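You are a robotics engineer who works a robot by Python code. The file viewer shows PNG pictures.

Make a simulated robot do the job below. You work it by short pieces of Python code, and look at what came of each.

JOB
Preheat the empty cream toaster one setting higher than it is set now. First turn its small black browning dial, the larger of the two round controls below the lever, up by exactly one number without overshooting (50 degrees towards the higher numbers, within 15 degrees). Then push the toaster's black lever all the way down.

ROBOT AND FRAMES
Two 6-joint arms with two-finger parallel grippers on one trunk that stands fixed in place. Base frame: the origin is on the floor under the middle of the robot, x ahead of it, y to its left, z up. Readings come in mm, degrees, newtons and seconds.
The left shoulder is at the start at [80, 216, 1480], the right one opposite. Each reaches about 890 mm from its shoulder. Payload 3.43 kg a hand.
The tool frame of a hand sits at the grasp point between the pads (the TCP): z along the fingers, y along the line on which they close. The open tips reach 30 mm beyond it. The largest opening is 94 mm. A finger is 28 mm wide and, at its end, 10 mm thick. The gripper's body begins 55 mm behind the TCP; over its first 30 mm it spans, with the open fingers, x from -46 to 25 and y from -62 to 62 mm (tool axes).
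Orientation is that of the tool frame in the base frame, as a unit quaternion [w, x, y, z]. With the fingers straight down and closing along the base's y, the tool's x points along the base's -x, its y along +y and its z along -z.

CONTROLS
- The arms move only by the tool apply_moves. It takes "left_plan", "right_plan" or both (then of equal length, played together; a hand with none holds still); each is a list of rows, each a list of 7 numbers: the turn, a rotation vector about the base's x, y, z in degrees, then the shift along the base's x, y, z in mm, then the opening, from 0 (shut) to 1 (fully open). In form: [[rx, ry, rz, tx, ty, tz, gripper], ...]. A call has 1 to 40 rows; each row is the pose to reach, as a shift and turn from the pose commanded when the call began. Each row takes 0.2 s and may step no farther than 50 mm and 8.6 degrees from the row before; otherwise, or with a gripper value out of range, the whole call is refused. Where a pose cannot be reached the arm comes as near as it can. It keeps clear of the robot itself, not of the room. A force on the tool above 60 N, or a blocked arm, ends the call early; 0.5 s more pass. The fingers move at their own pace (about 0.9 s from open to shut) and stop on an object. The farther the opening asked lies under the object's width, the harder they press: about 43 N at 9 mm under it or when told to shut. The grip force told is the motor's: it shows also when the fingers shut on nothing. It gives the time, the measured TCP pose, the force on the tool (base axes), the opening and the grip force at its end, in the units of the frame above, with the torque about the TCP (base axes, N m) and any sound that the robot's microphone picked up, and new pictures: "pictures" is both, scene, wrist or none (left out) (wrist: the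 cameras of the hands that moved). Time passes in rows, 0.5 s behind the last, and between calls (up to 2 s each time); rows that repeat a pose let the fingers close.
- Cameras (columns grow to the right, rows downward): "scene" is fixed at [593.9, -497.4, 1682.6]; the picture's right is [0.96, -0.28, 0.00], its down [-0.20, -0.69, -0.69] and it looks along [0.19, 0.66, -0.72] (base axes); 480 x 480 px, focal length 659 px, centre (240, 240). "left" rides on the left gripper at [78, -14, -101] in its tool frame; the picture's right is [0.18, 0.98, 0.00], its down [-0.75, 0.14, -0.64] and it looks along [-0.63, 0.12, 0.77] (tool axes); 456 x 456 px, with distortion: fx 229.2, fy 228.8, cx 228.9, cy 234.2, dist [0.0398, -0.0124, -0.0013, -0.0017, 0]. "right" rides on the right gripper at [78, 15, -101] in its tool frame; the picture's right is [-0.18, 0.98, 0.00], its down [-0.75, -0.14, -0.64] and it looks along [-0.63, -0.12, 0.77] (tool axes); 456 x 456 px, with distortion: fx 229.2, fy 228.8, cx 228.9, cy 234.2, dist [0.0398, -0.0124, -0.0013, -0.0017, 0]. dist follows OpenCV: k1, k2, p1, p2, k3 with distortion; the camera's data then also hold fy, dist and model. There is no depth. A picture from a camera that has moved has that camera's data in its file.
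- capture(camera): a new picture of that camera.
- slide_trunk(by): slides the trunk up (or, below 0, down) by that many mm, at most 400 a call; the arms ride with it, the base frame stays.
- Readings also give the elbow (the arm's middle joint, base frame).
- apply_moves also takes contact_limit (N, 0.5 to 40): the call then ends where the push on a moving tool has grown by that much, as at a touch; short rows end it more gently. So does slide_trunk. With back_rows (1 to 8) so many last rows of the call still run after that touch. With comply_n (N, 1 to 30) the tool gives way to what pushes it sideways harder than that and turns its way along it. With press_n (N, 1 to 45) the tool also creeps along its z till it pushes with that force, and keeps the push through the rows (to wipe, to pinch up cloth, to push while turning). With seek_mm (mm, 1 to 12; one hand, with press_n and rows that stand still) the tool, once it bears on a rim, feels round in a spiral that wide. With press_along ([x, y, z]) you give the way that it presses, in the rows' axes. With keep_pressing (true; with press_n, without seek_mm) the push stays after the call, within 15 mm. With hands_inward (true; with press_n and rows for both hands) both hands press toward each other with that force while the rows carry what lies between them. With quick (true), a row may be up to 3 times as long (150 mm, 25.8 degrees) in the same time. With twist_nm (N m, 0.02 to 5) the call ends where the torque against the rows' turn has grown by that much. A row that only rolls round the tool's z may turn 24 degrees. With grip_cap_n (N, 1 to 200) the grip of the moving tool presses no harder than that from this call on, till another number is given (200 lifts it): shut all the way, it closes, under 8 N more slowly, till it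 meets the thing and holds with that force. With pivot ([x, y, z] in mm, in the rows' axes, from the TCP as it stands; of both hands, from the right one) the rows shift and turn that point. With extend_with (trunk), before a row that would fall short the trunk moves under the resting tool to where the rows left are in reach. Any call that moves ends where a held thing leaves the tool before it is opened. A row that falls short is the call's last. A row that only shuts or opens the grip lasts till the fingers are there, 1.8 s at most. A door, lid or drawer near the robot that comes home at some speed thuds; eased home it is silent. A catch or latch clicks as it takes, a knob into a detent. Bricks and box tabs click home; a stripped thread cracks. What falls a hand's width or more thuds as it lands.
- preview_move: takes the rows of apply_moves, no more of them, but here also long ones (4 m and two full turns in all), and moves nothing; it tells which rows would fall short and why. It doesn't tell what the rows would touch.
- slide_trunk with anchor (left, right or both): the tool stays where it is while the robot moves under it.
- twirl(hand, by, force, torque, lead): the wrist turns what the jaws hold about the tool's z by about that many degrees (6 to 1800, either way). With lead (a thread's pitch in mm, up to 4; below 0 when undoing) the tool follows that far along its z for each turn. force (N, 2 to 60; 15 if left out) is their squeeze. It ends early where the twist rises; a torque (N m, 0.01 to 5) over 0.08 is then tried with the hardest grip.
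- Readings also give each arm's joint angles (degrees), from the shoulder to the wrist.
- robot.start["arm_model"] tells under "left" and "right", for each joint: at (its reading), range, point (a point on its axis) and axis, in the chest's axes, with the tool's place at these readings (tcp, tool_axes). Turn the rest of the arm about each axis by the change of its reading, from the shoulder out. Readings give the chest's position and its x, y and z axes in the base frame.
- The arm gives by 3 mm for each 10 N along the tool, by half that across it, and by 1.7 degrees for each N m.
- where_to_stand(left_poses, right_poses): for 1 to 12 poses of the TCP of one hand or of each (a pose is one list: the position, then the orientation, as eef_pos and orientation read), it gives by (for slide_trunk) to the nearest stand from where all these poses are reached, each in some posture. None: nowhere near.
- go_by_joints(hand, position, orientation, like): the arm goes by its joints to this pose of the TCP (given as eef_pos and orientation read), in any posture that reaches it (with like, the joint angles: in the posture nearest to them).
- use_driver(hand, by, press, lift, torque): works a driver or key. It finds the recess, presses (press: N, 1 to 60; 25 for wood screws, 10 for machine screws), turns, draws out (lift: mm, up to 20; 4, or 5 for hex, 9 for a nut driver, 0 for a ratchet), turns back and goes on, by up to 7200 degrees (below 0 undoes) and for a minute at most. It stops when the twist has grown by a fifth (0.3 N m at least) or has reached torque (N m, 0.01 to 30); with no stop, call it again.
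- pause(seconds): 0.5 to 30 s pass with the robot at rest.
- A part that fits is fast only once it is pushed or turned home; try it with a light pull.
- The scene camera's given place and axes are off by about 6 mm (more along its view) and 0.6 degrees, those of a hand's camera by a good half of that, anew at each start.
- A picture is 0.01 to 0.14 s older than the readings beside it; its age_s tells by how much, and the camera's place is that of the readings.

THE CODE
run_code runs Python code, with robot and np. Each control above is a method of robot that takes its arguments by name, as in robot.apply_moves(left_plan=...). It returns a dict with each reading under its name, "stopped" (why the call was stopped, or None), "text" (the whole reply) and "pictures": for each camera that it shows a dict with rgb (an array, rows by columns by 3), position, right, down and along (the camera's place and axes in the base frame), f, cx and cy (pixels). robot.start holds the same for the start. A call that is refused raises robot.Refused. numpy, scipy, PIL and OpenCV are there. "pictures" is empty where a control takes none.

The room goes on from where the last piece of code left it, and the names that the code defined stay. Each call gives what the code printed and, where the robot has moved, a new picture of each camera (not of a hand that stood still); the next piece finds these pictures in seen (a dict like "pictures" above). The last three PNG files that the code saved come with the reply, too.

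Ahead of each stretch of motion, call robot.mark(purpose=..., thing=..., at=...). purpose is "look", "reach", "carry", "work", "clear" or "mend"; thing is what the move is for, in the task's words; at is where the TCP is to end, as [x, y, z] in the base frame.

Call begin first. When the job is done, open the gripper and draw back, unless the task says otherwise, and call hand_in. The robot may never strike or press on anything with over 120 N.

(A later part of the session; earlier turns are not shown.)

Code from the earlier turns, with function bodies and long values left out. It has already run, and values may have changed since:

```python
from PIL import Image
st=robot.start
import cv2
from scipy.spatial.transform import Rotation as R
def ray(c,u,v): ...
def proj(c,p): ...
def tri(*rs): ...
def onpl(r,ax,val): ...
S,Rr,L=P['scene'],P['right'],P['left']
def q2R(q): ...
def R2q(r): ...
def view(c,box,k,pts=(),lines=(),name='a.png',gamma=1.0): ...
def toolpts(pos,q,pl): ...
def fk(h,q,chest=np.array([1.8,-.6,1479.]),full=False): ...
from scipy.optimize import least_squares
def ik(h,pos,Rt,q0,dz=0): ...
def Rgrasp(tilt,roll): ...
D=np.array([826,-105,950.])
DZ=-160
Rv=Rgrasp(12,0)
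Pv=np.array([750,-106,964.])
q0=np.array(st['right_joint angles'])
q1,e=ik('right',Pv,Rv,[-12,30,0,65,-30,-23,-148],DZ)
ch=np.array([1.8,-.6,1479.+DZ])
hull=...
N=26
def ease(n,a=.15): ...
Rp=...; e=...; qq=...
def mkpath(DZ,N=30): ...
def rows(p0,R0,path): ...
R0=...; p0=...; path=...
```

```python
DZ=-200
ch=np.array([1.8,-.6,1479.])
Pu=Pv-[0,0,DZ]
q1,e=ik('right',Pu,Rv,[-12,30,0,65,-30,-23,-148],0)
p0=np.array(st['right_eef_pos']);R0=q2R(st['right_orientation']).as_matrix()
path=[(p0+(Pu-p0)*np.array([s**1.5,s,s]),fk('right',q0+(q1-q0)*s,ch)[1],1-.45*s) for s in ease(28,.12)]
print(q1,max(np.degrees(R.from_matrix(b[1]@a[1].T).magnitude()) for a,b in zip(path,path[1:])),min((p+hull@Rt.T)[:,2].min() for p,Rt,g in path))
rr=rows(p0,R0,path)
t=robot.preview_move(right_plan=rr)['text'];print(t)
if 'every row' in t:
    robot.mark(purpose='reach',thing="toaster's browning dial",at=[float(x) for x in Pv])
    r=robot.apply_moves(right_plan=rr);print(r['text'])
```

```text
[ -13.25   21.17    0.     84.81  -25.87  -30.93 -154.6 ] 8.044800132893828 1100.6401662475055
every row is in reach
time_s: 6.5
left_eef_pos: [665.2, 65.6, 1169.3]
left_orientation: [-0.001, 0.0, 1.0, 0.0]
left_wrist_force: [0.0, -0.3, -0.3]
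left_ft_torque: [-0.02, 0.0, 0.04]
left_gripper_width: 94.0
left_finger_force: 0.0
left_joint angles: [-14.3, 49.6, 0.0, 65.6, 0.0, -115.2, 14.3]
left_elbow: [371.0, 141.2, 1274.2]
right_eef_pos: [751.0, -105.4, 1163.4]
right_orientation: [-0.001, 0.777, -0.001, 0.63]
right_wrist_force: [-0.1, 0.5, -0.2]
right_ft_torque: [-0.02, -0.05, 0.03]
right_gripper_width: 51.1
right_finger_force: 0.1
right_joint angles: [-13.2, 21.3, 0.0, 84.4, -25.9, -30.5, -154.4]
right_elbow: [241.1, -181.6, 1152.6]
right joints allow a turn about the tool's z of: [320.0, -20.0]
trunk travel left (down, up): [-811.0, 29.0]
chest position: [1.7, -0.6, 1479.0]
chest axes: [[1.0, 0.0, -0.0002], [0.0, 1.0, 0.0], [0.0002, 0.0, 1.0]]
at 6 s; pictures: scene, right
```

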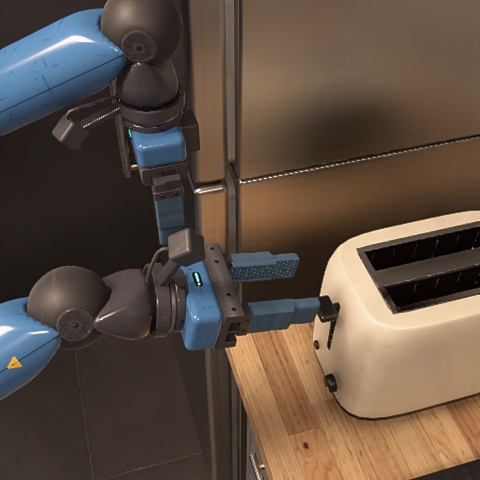

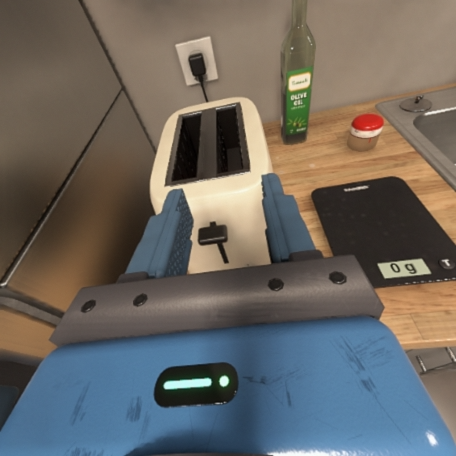

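```python
V1=seen['right'];S1=seen['scene'];r1=r
view(V1,(155,90,275,280),6,name='a.png')
view(S1,(200,230,380,420),6,name='b.png',pts=toolpts(r['right_eef_pos'],r['right_orientation'],[[x,y,30] for x in(-14,14) for y in(-25.5,25.5)]))
print('slot frame corners',tri(ray(V1,164.5,186.5),ray(S,280+383/5,190+293/5)),tri(ray(V1,250.5,172),ray(S,280+567/5,190+620/5)))
print('slot top',tri(ray(V1,213,222),ray(S,280+290/5,190+565/5)),'slot bottom',tri(ray(V1,226.5,263),ray(S,280+244/5,190+797/5)))
print('lever',tri(ray(V1,198.5,241),ray(S,280+163/5,190+545/5)),tri(ray(V1,227,236.5),ray(S,280+212/5,190+640/5)))
```

```text
slot frame corners (array([ 877.18,  -21.32, 1103.08]), [3.6, 3.6]) (array([ 876.92, -121.68, 1102.56]), [2.9, 2.9])
slot top (array([ 833.63,  -73.89, 1079.07]), [3.0, 3.0]) slot bottom (array([832.79, -73.07, 988.7 ]), [0.4, 0.4])
lever (array([ 807.64,  -60.33, 1081.09]), [1.7, 1.7]) (array([ 807.94,  -89.97, 1081.98]), [2.1, 2.1])
at 6 s; pictures: a.png, b.png
```

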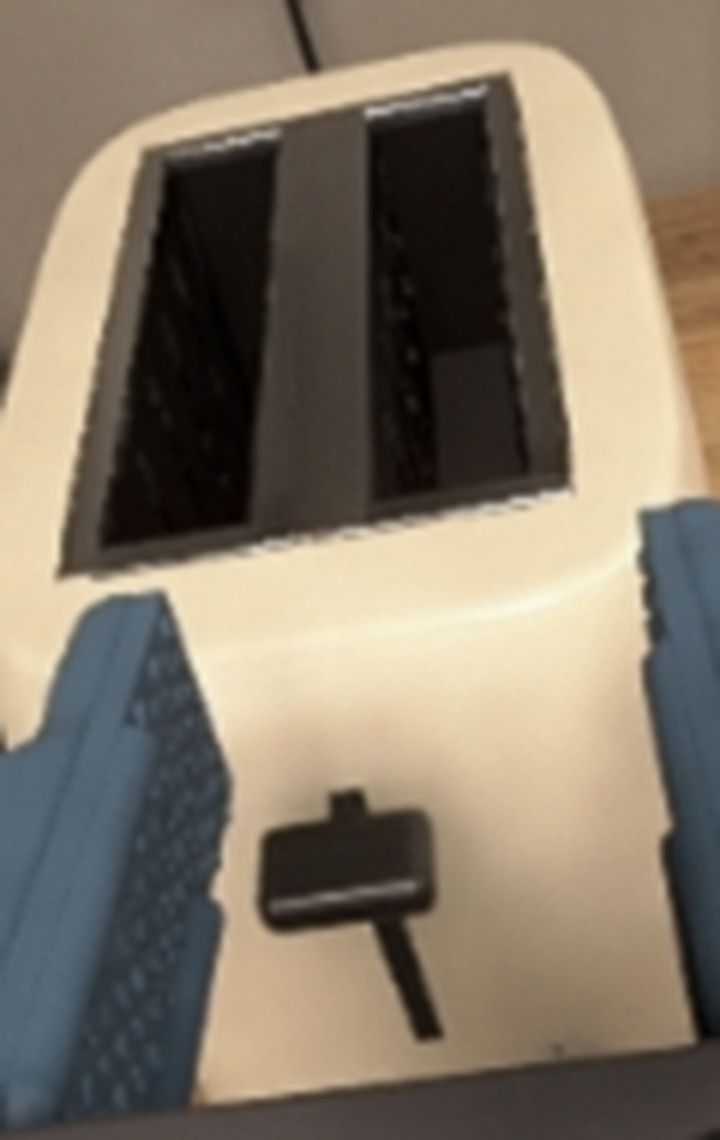

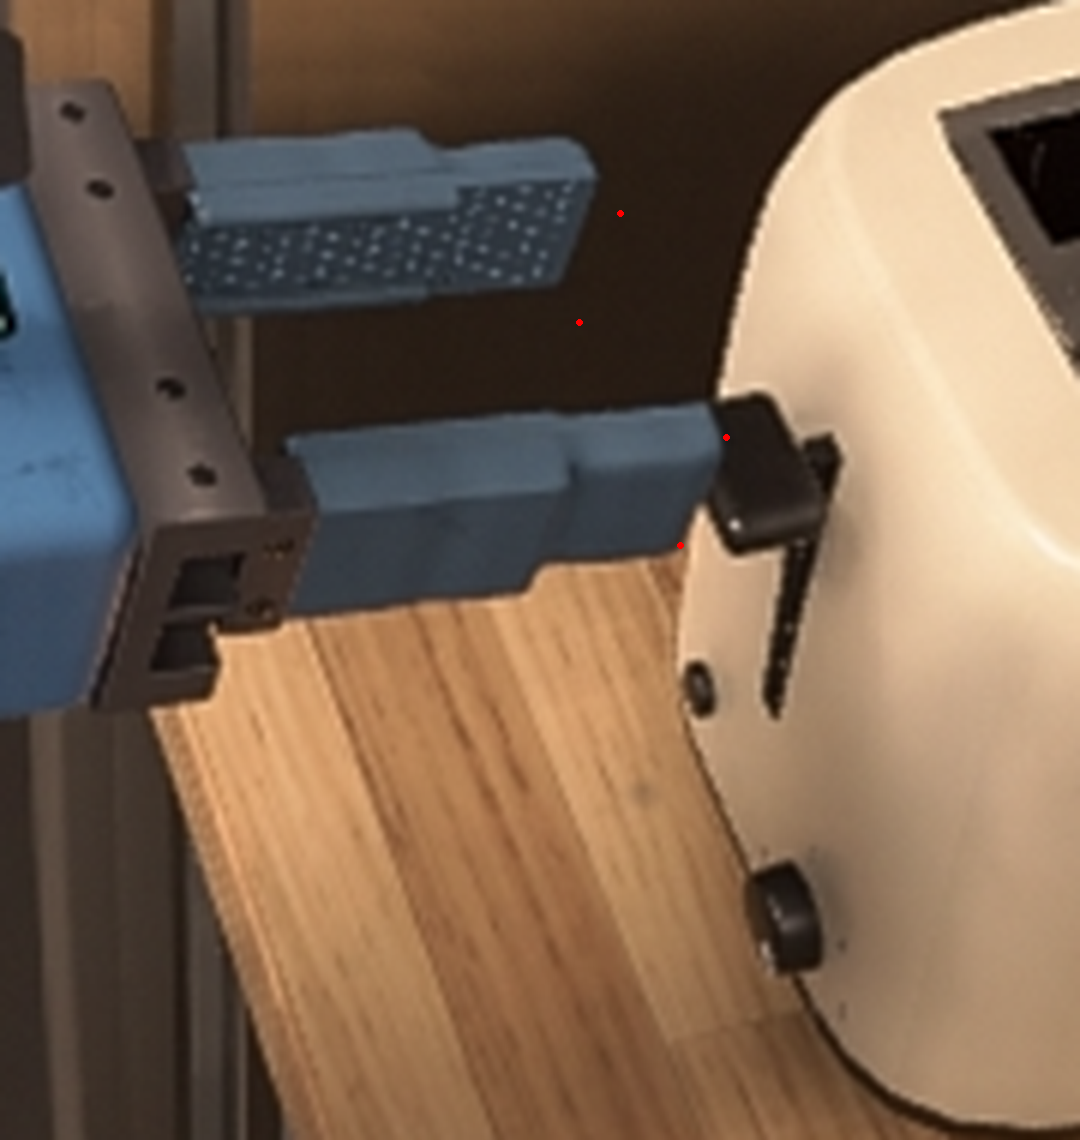

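```python
r=robot.slide_trunk(by=-200);print(r['text']);r2=r
```

```text
time_s: 9.5
left_eef_pos: [663.7, 65.0, 971.2]
left_orientation: [0.0, 0.0, 1.0, 0.0]
left_wrist_force: [-0.1, 0.9, 0.8]
left_ft_torque: [-0.03, 0.0, -0.02]
left_gripper_width: 94.0
left_finger_force: 0.1
left_joint angles: [-14.3, 49.7, 0.0, 65.5, 0.0, -115.1, 14.3]
left_elbow: [370.6, 141.9, 1073.7]
right_eef_pos: [750.9, -105.9, 963.8]
right_orientation: [-0.001, 0.777, -0.002, 0.63]
right_wrist_force: [-0.2, 0.6, 0.1]
right_ft_torque: [0.0, 0.01, -0.03]
right_gripper_width: 51.1
right_finger_force: 0.1
right_joint angles: [-13.1, 21.4, 0.0, 84.4, -25.8, -30.6, -154.4]
right_elbow: [239.9, -176.9, 958.3]
trunk travel left (down, up): [-611.0, 229.0]
chest position: [0.2, 0.4, 1279.2]
chest axes: [[1.0, 0.0, 0.0], [0.0, 1.0, 0.0], [0.0, 0.0, 1.0]]
at 9 s; pictures: scene, right, left
```

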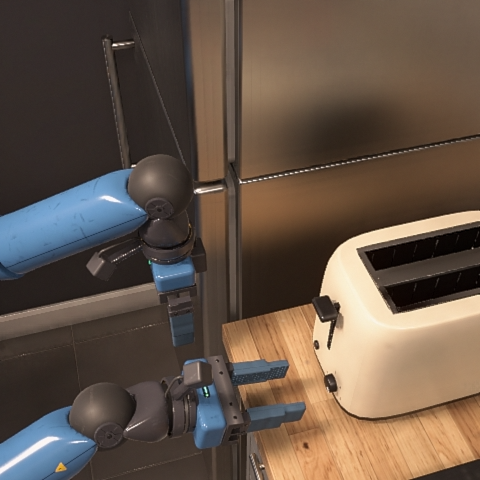

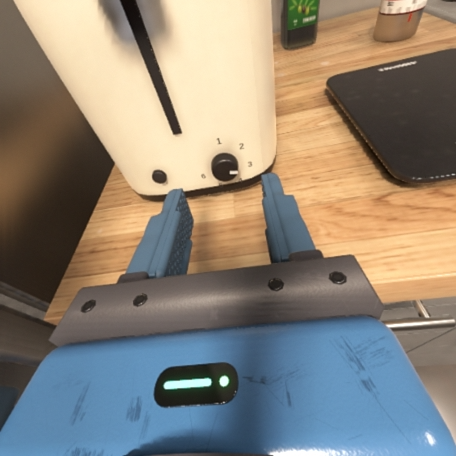

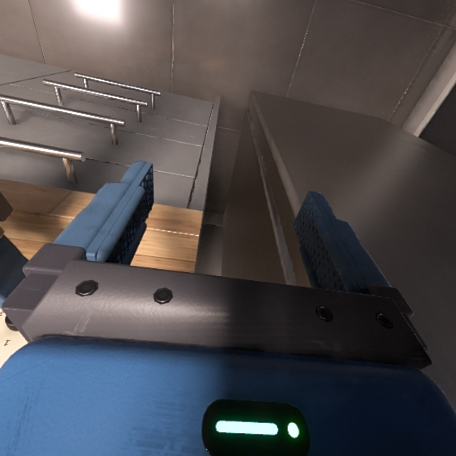

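```python
def avg(cam,n=8):
    cs=[robot.capture(camera=cam)['pictures'][cam] for i in range(n)]
    c=dict(cs[-1]);c['rgb']=np.mean([x['rgb'] for x in cs],0).round().astype(np.uint8);return c
V2=avg('right');S2=avg('scene');L2=seen['left']
print({k:v for k,v in V2.items() if k!='rgb'})
view(V2,(140,120,290,220),8,name='a.png')
view(V2,(195,132,260,197),16,name='b.png',gamma=.6)
view(S2,(250,330,360,440),10,name='c.png',gamma=.7)
```

```text
{'position': array([ 666.7, -122.1, 1062.8]), 'right': array([-0.04, -0.98, -0.18]), 'down': array([-0.78,  0.14, -0.61]), 'along': array([ 0.62,  0.12, -0.77]), 'f': 229.2, 'cx': 228.9, 'cy': 234.2, 'fy': 228.8, 'dist': array([ 0.04, -0.01, -0.  , -0.  ,  0.  ]), 'model': 'radial', 'age_s': 0.085}
at 9 s; pictures: a.png, b.png, c.png
```

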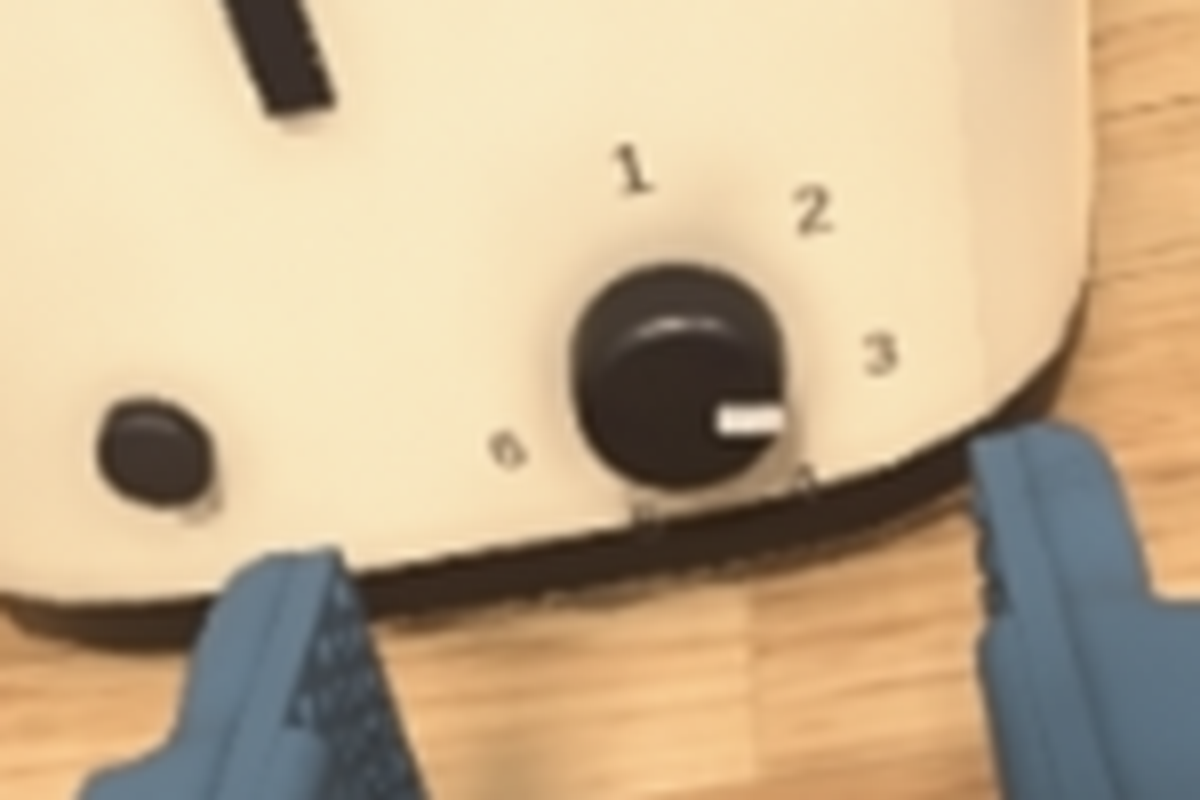

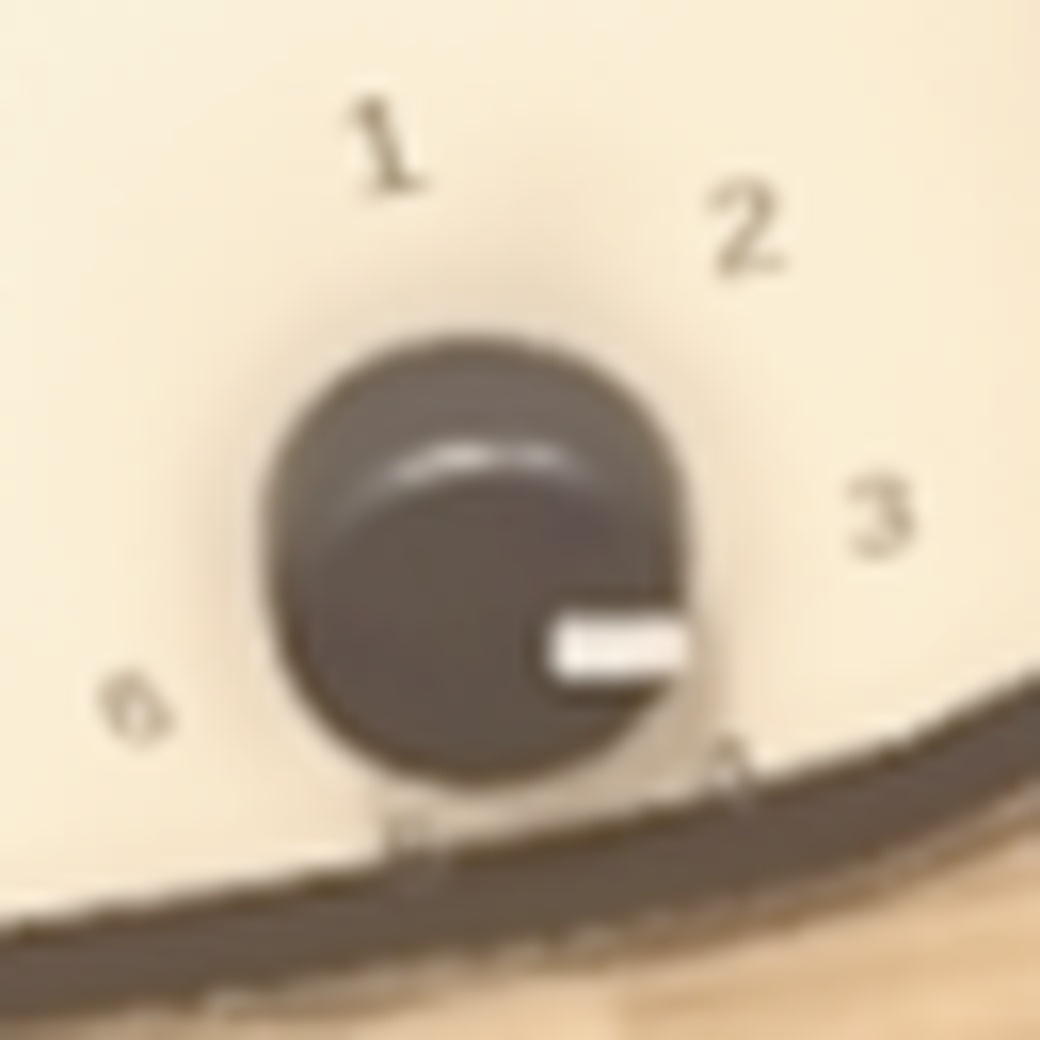

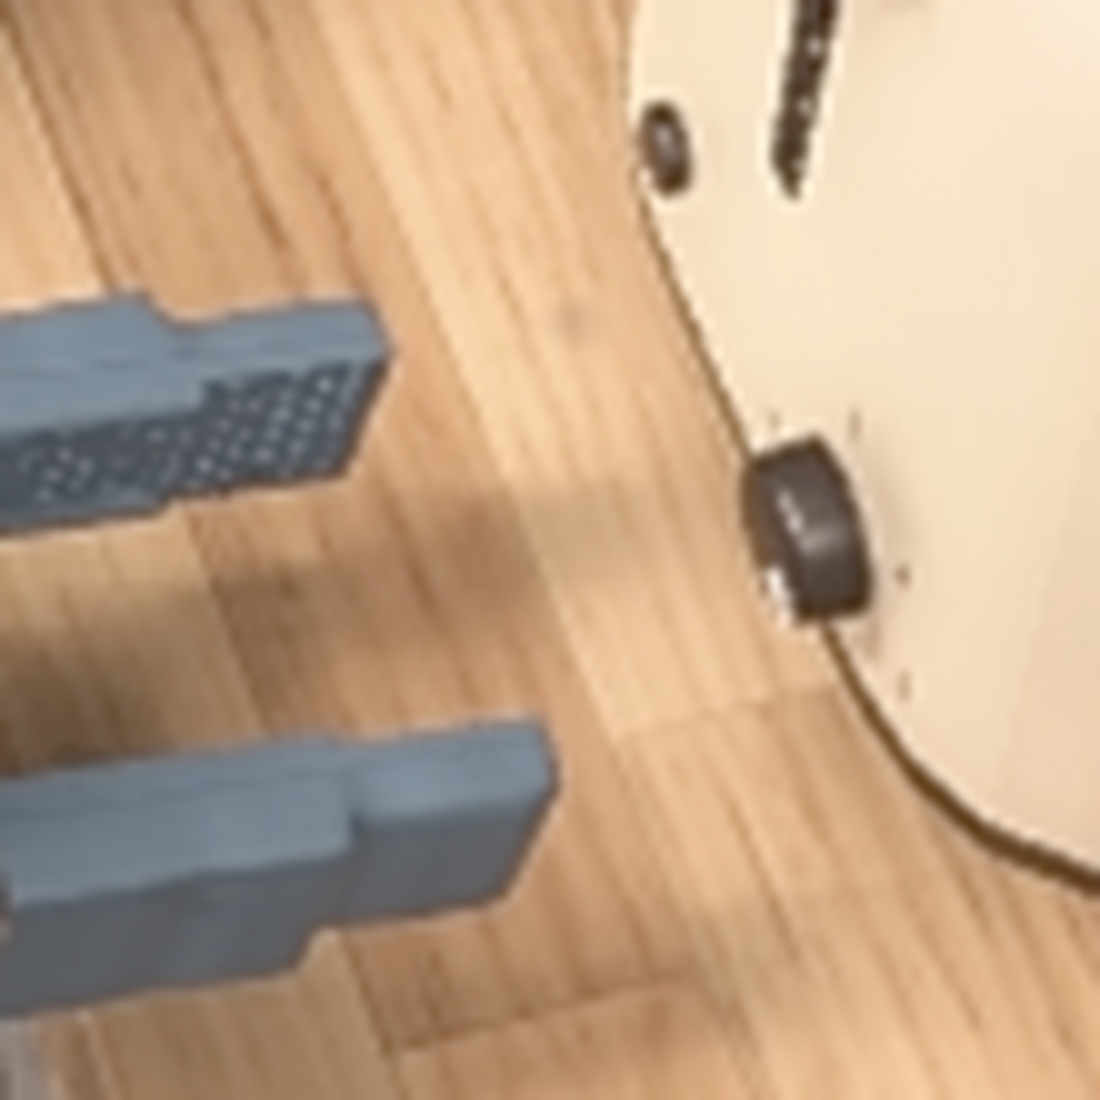

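```python
views={'S':(S,'s'),'R0':(Rr,'r'),'V1':(V1,'r'),'V2':(V2,'r'),'L0':(L,'l')}
obs={
'slotb':{'V2':(140+301/8,120+110/8),'V1':(155+429/6,90+1038/6),'S':(250+789/10,330+182/10)},
'slott':{'V1':(155+347/6,90+791/6),'S':(300+372/10,285+190/10)},
'1':{'V2':(195+385/16,132+148/16),'V1':(155+559/6,90+1050/6),'S':(250+856/10,330+420/10)},
'2':{'V2':(195+747/16,132+228/16),'S':(250+903/10,330+574/10)},
'3':{'V2':(195+880/16,132+517/16),'S':(250+904/10,330+686/10)},
'6':{'V2':(195+135/16,132+710/16),'S':(250+775/10,330+420/10)},
'ptr':{'V2':(195+620/16,132+648/16),'S':(250+776/10,330+590/10)},
'btn':{'V2':(140+156/8,120+452/8),'S':(250+665/10,330+148/10),'R0':(265+497/6,150+313/6)},
'knot':{'R0':(265+39/6,150+139/6),'L0':(190/2.5,397/2.5),'S':(180+692/5.5,270+967/5.5)},
'fr1':{'V1':(155+57/6,90+578/6),'S':(280+383/5,190+293/5)},
'fr2':{'V1':(155+574/6,90+496/6),'S':(280+567/5,190+620/5)},
'ccorner':{'R0':(1050/2.5,283/2.5),'L0':(530/2.5,383/2.5),'S':(223,324.5)},
}
fing=[(r2,V2,'r',(1,-1),(140+337/8,120+549/8)),(r2,V2,'r',(1,1),(140+971/8,120+440/8)),(r1,V1,'r',(-1,-1),(155+232/6,90+778/6)),
(r2,S,'s',(1,-1),(250+392/10,330+352/10)),(r2,S,'s',(-1,-1),(250+345/10,330+473/10)),(r2,S,'s',(1,1),(250+540/10,330+718/10)),
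(r1,S,'s',(1,-1),(200+597/6,230+175/6)),(r1,S,'s',(-1,-1),(200+558/6,230+283/6)),(r1,S,'s',(1,1),(200+708/6,230+402/6))]
def adj(c,d):
    M=np.stack([c['right'],c['down'],c['along']],1);M2=M@R.from_rotvec(d[3:],degrees=True).as_matrix()
    c2=dict(c);c2.update(position=np.array(c['position'])+M@d[:3],right=M2[:,0],down=M2[:,1],along=M2[:,2]);return c2
def bundle():
    names=list(obs)
    X0=np.concatenate([tri(*[ray(views[v][0],*uv) for v,uv in obs[n].items()])[0] for n in names])
    def f(x):
        d={'s':x[:6],'r':x[6:12],'l':x[12:18]};fg=x[18:21];X=x[21:].reshape(-1,3)
        res=[d['s']/[5,5,8,.5,.5,.5],d['r']/[2.5,2.5,3,.3,.3,.3],d['l']/[2.5,2.5,3,.3,.3,.3],(fg-[13.5,25.5,30])/[1,.7,.7]]
        for n,p in zip(names,X):
            for v,uv in obs[n].items():
                c,k=views[v];res.append((proj(adj(c,d[k]),p)[0]-uv)/.6)
        for rd,c,k,(a,b),uv in fing:
            p=toolpts(rd['right_eef_pos'],rd['right_orientation'],fg*[a,b,1])
            res.append((proj(adj(c,d[k]),p)[0]-uv)/.8)
        return np.concatenate(res)
    s=least_squares(f,np.r_[np.zeros(18),13.5,25.5,30,X0],loss='soft_l1')
    sd=np.sqrt(np.diag(np.linalg.inv(s.jac.T@s.jac)))
    print(s.x[:21],'rms',np.sqrt(np.mean(s.fun**2)),'max',np.abs(s.fun).max())
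    for n,p,e in zip(names,s.x[21:].reshape(-1,3),sd[21:].reshape(-1,3)): print(n,p,e)
    return {'s':s.x[:6],'r':s.x[6:12],'l':s.x[12:18]},dict(zip(names,s.x[21:].reshape(-1,3)))
CAL,PT=bundle()
```

```text
[ 2.17  1.    4.01 -0.46  0.14  0.29  0.62  0.23 -2.48  0.05  0.38 -0.05
 -0.54  2.28  0.41 -0.2  -0.07 -0.01 13.96 25.96 29.77] rms 0.4118591978589839 max 1.3967991929771038
slotb [836.49 -75.3  980.8 ] [1.18 0.59 1.12]
slott [ 837.09  -76.3  1071.58] [1.36 0.94 1.75]
1 [ 834.9  -104.97  969.83] [1.16 0.52 1.12]
2 [ 834.9  -122.11  961.93] [1.24 0.53 1.14]
3 [ 835.22 -127.03  943.5 ] [1.29 0.58 1.25]
6 [835.16 -84.46 939.63] [1.38 0.72 1.38]
ptr [ 823.44 -112.41  947.04] [1.28 0.57 1.25]
btn [833.52 -46.95 948.54] [1.39 0.86 1.41]
knot [ 779.52 -159.74  910.46] [1.35 1.13 3.08]
fr1 [ 880.34  -24.02 1098.15] [1.76 1.34 1.81]
fr2 [ 879.85 -125.66 1097.55] [1.45 0.97 1.68]
ccorner [731.12  50.54 905.21] [1.53 2.46 3.78]
at 9 s; pictures: none, as the robot has not moved
```

```python
V2c=adj(V2,CAL['r']);Sc=adj(S2,CAL['s']);V1c=adj(V1,CAL['r']);R0c=adj(Rr,CAL['r']);L2c=adj(L2,CAL['l']);L0c=adj(L,CAL['l'])
nums={1:(385,148),2:(747,228),3:(880,517),4:(728,770),5:(415,848),6:(135,710)}
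NP={k:onpl(ray(V2c,195+u/16,132+v/16),0,835.1) for k,(u,v) in nums.items()}
s=least_squares(lambda x:np.concatenate([p[1:]-(x[:2]+x[2]*np.array([-np.sin(np.radians(x[3]+x[4]*(k-1))),np.cos(np.radians(x[3]+x[4]*(k-1)))])) for k,p in NP.items()]),[-105,947,22,0,50]);print('ring',s.x,np.abs(s.fun).max())
cy_,cz_=s.x[:2]
for x in (835.5,838,841): print('base bottom',onpl(ray(V2c,140+600/8,120+592/8),0,x),'cream bottom',onpl(ray(V2c,140+600/8,120+531/8),0,x))
print('pointer ends',onpl(ray(V2c,195+552/16,132+650/16),0,823.5),onpl(ray(V2c,195+688/16,132+646/16),0,823.5))
circ=lambda x,y,z,rad:[[x,y+rad*np.cos(a),z+rad*np.sin(a)] for a in np.linspace(0,2*np.pi,60)]
ls=[circ(835.5,cy_,cz_,11),circ(824.5,cy_,cz_,10.6)]
view(V2c,(195,132,260,197),14,name='a.png',gamma=.6,lines=ls)
view(Sc,(310,360,355,405),18,name='b.png',gamma=.6,lines=ls)
# counter top rectified from several views at two heights
def ortho(c,z,x0=720,x1=860,y0=-260,y1=60,k=2):
    X,Y=np.meshgrid(np.arange(x1,x0,-1/k),np.arange(y1,y0,-1/k),indexing='ij')
    uv=proj(c,np.stack([X.ravel(),Y.ravel(),np.full(X.size,z)],1)).reshape(*X.shape,2).astype(np.float32)-.5
    return cv2.remap(c['rgb'],uv[...,0],uv[...,1],cv2.INTER_CUBIC)
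S1c=adj(S1,CAL['s'])
def hp(a):
    g=a.astype(np.float32).mean(2);g=cv2.GaussianBlur(g,(0,0),2)-cv2.GaussianBlur(g,(0,0),10);return (g-g.mean())/g.std()
for z in range(900,924,2):
    b=dict(x0=765,x1=850,y0=-225,y1=-175)
    print(z,[round(float((hp(ortho(V2c,z,**b))*hp(ortho(c,z,**b))).mean()),2) for c in(R0c,L0c)])
Image.fromarray(np.vstack([ortho(c,910) for c in(V2c,R0c,S1c,L2c)])).save('c.png')
```

```text
ring [-105.12  947.6    22.07    0.11   49.84] 0.19285111176559155
base bottom [835.5  -89.71 916.96] cream bottom [835.5  -91.83 926.16]
base bottom [838.   -89.22 914.79] cream bottom [838.   -91.37 924.14]
base bottom [841.   -88.63 912.2 ] cream bottom [841.   -90.83 921.7 ]
pointer ends [ 823.5  -109.02  947.49] [ 823.5  -115.98  946.27]
900 [-0.19, 0.09]
902 [-0.08, 0.2]
904 [0.08, 0.36]
906 [0.33, 0.57]
908 [0.61, 0.77]
910 [0.8, 0.86]
912 [0.83, 0.8]
914 [0.64, 0.62]
916 [0.34, 0.43]
918 [0.07, 0.31]
920 [-0.1, 0.26]
922 [-0.14, 0.24]
at 9 s; pictures: a.png, b.png, c.png
```

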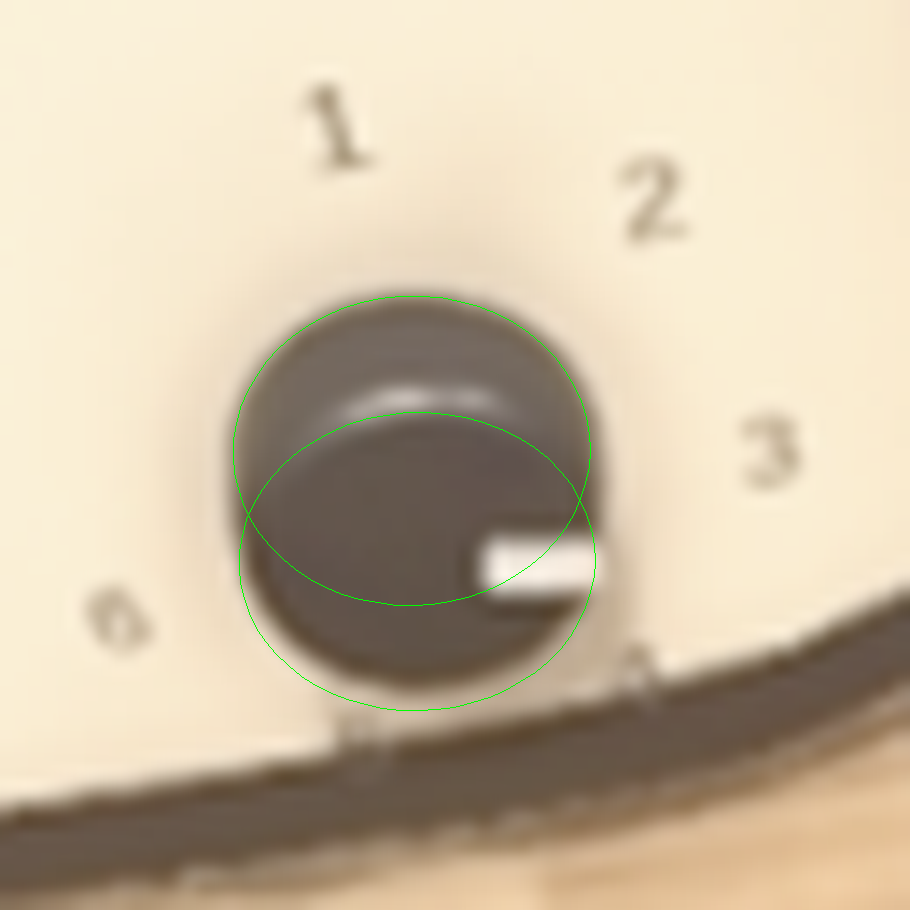

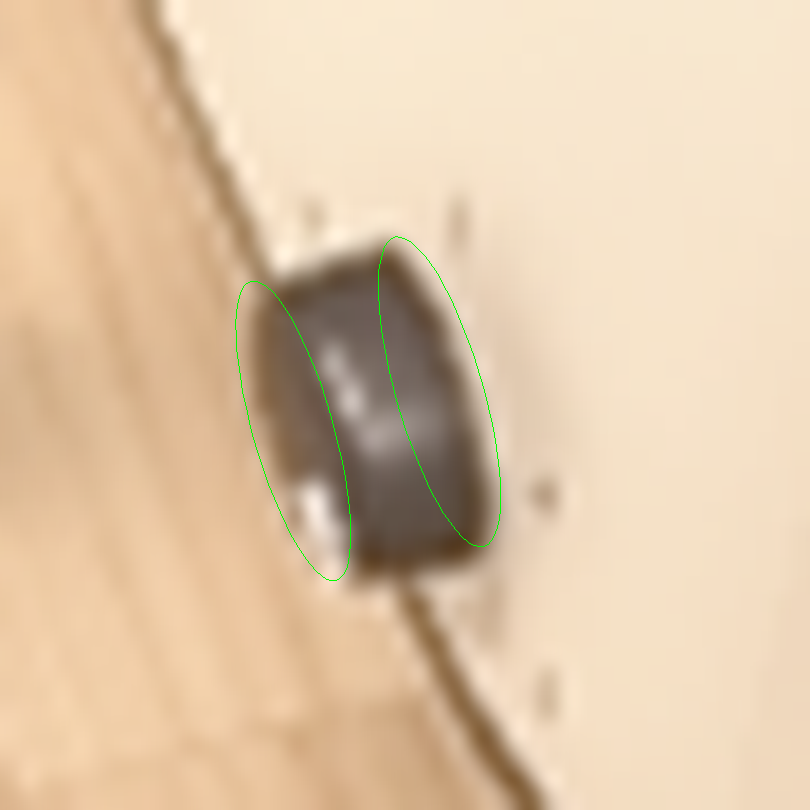

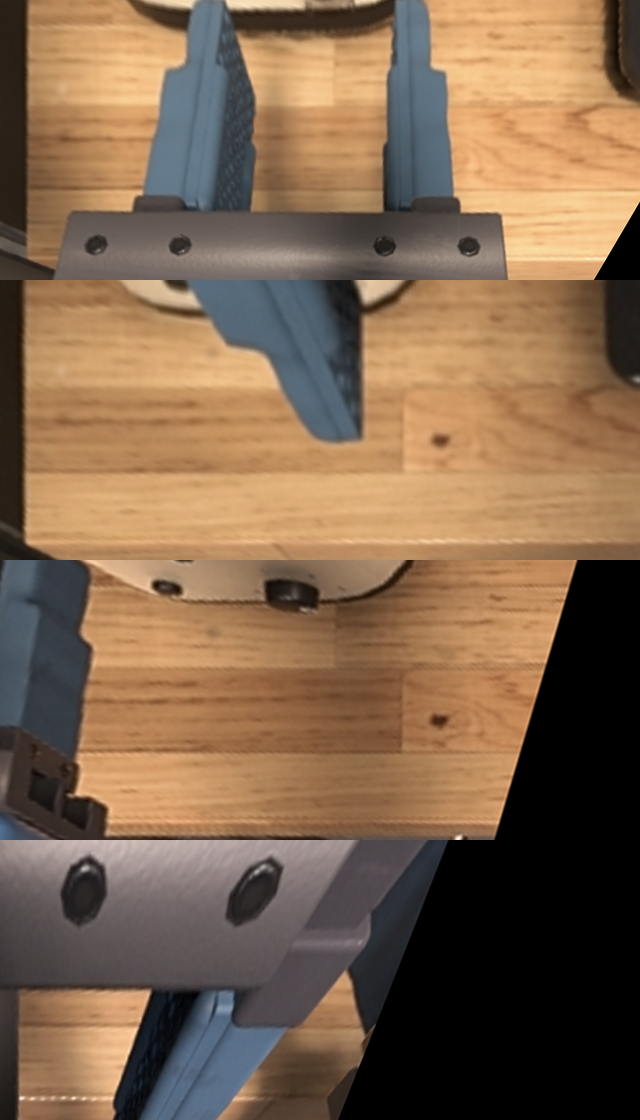

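```python
def boxl(x0,x1,y0,y1,z0,z1):
    o=[[[x0,y0,z],[x1,y0,z],[x1,y1,z],[x0,y1,z],[x0,y0,z]] for z in(z0,z1)]
    return o+[[[x,y,z0],[x,y,z1]] for x in(x0,x1) for y in(y0,y1)]
BX=[(-23,23,-52,52,-55,-95),(-46,-22,-22,22,-68,-98)]
S0c=adj(S,CAL['s'])
f=lambda rd,h:[toolpts(rd[h+'_eef_pos'],rd[h+'_orientation'],l) for b in BX for l in boxl(*b)]
view(S0c,(190,280,330,450),6.5,lines=f(st,'right'),name='a.png',gamma=.7)
view(Sc,(130,330,310,470),6.5,lines=f(r2,'right'),name='b.png',gamma=.7)
view(Sc,(120,210,230,350),8,lines=f(r2,'left'),name='c.png',gamma=.7)
```

```text
at 9 s; pictures: a.png, b.png, c.png
```

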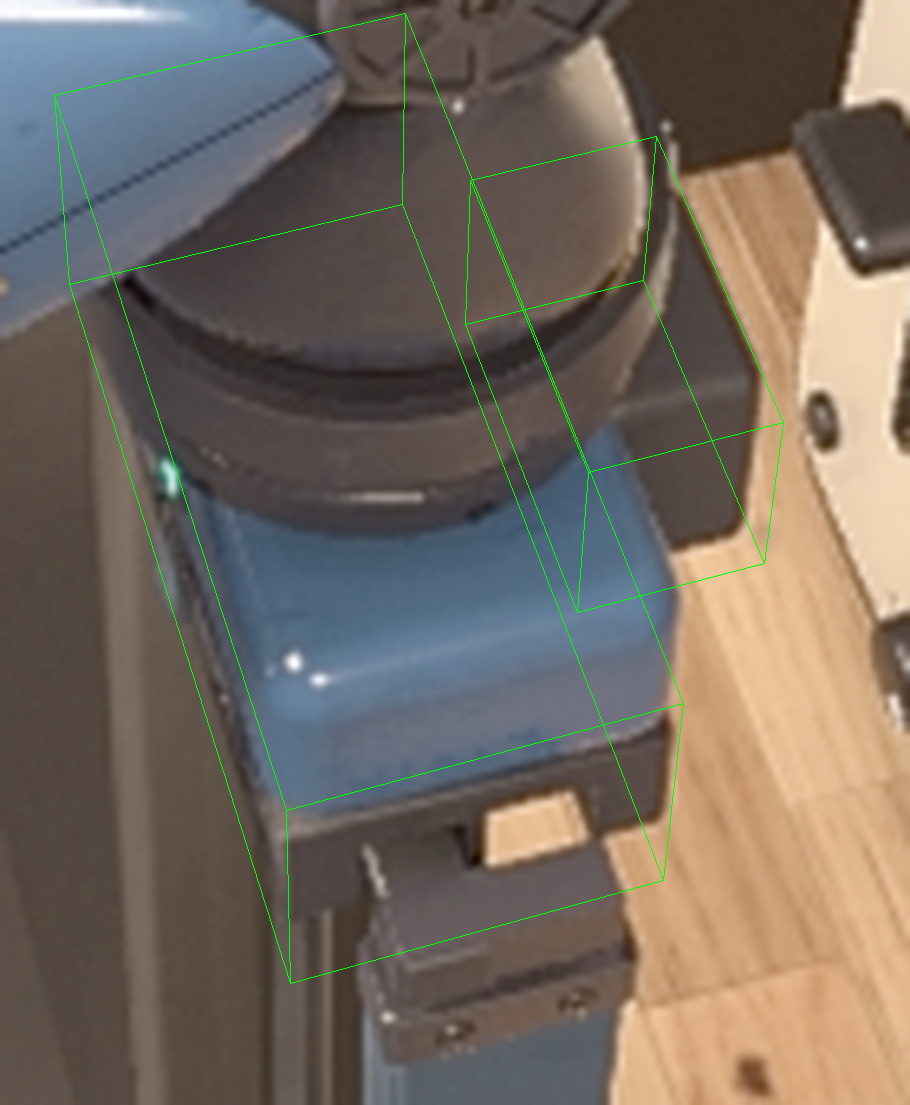

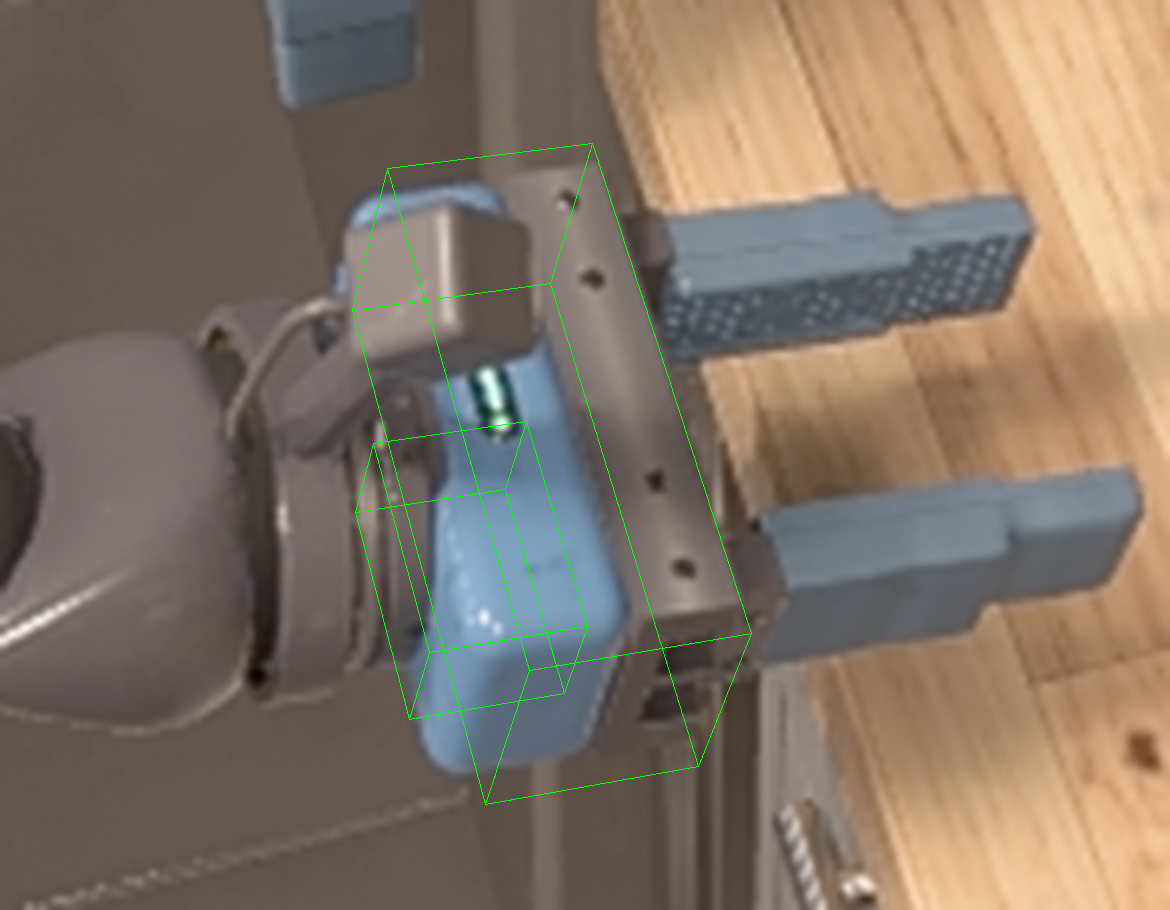

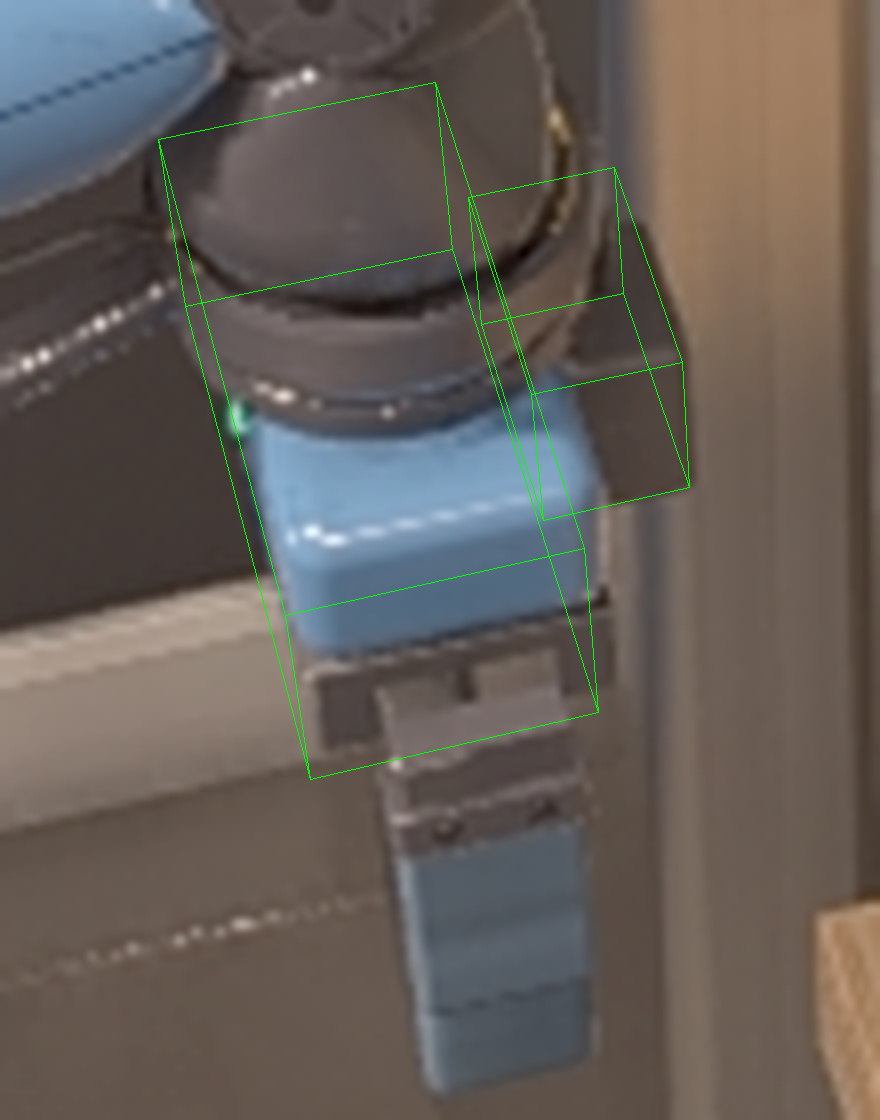

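```python
from scipy.spatial.transform import Slerp
TILT=14
DC=np.array([835.3,-105.2,947.6])
body=np.array([[x,y,z] for b in BX for x in b[0:2] for y in b[2:4] for z in b[4:6]],float)
def dialpose(xt,roll):
    Rt=Rgrasp(TILT,roll);return np.array([xt,DC[1],DC[2]])-30*Rt[:,2],Rt
for roll in(-25,0,25,30):
    p,Rt=dialpose(831,roll);H=p+body@Rt.T
    print(roll,p,H[H[:,2].argmin()],ik('right',p,Rt,r['right_joint angles'],-200)[0])
def cur(r): return np.array(r['right_eef_pos']),q2R(r['right_orientation']).as_matrix()
def lin(p0,R0,g0,p1,R1,g1,n,a=.25):
    sl=Slerp([0,1],R.from_matrix([R0,R1]))
    return [(p0+(p1-p0)*s,sl(min(s,1)).as_matrix(),g0+(g1-g0)*s) for s in ease(n,a)]
p0,R0=cur(r);p1,R1=dialpose(819,-25)
path=lin(p0,R0,.55,p1,R1,.38,7)
print('min z',min((p+body@Rt.T)[:,2].min() for p,Rt,g in path))
rr=rows(p0,R0,path)
t=robot.preview_move(right_plan=rows(p0,R0,path+[(*dialpose(831,a),.38) for a in(-25,-12,0,12,28)]))['text'];print(t)
if 'every row' in t:
    robot.mark(purpose='reach',thing="toaster's browning dial",at=[float(x) for x in dialpose(831,-25)[0]])
    r=robot.apply_moves(right_plan=rr,contact_limit=6);print(r['text']);r3=r
    print('target',p1,'rot err',R.from_matrix(cur(r)[1]@R1.T).as_rotvec(degrees=True))
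```

```text
-25 [ 801.89 -102.13  954.18] [724.78 -94.1  919.34] [ -14.52   31.17    0.     67.39  -44.1   -29.47 -160.81]
0 [ 801.89 -105.2   954.86] [724.78 -83.2  926.67] [ -12.02   30.18    0.     70.02  -26.43  -27.   -153.15]
25 [ 801.89 -108.27  954.18] [ 724.78 -116.3   919.34] [  -9.47   29.29    0.     70.55   -8.73  -22.79 -145.51]
30 [ 801.89 -108.83  953.89] [ 724.78 -113.79  918.48] [  -9.     29.13    0.     70.39   -5.    -21.73 -144.2 ]
min z 919.3376742968893
every row is in reach
time_s: 11.9
left_eef_pos: [666.0, 66.9, 970.2]
left_orientation: [-0.001, 0.0, 1.0, 0.0]
left_wrist_force: [0.7, 0.1, 0.0]
left_ft_torque: [-0.02, 0.01, -0.02]
left_gripper_width: 94.0
left_finger_force: 0.0
left_joint angles: [-14.3, 49.7, 0.0, 65.5, 0.0, -115.1, 14.3]
left_elbow: [370.6, 141.9, 1073.7]
right_eef_pos: [789.1, -103.2, 952.3]
right_orientation: [0.171, 0.768, 0.135, 0.603]
right_wrist_force: [-0.4, 0.2, -0.1]
right_ft_torque: [0.02, 0.01, -0.02]
right_gripper_width: 36.0
right_finger_force: 0.0
right_joint angles: [-14.9, 29.0, 0.0, 70.7, -43.6, -30.4, -161.9]
right_elbow: [279.9, -165.1, 978.8]
right joints allow a turn about the tool's z of: [330.0, -10.0]
trunk travel left (down, up): [-611.0, 229.0]
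chest position: [0.5, 0.4, 1279.2]
chest axes: [[1.0, 0.0, -0.0003], [0.0, 1.0, 0.0], [0.0003, 0.0, 1.0]]
target [ 789.89 -102.13  954.18] rot err [-0.16 -0.23  0.18]
at 12 s; pictures: scene, right
```

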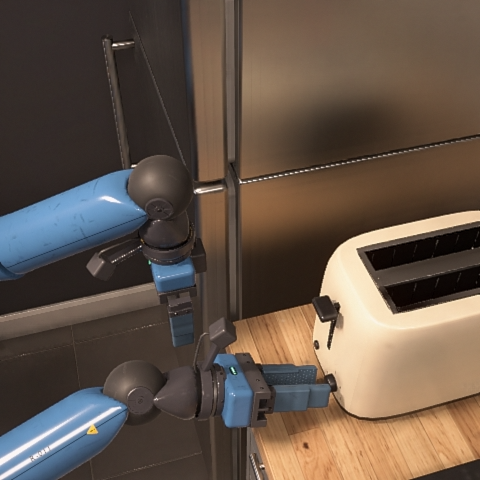

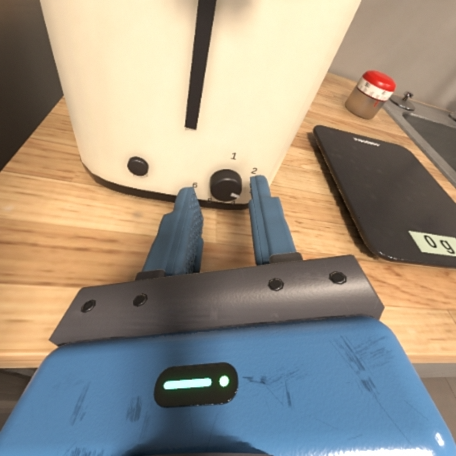

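```python
V3=avg('right');S3=avg('scene')
V3c=adj(V3,CAL['r']);S3c=adj(S3,CAL['s'])
ls=[circ(835.3,cy_,cz_,11),circ(826,cy_,cz_,10.6)]
tips=list(toolpts(r['right_eef_pos'],r['right_orientation'],[[x,y,29.8] for x in(-14,14) for y in(-18.4,18.4)]))
view(V3c,(120,115,280,225),7,name='a.png',gamma=.7,lines=ls,pts=list(NP.values())+tips+[PT['slotb'],PT['btn'],PT['ptr']])
view(S3c,(290,340,360,420),14,name='b.png',gamma=.7,lines=ls,pts=tips)
```

```text
at 12 s; pictures: a.png, b.png
```

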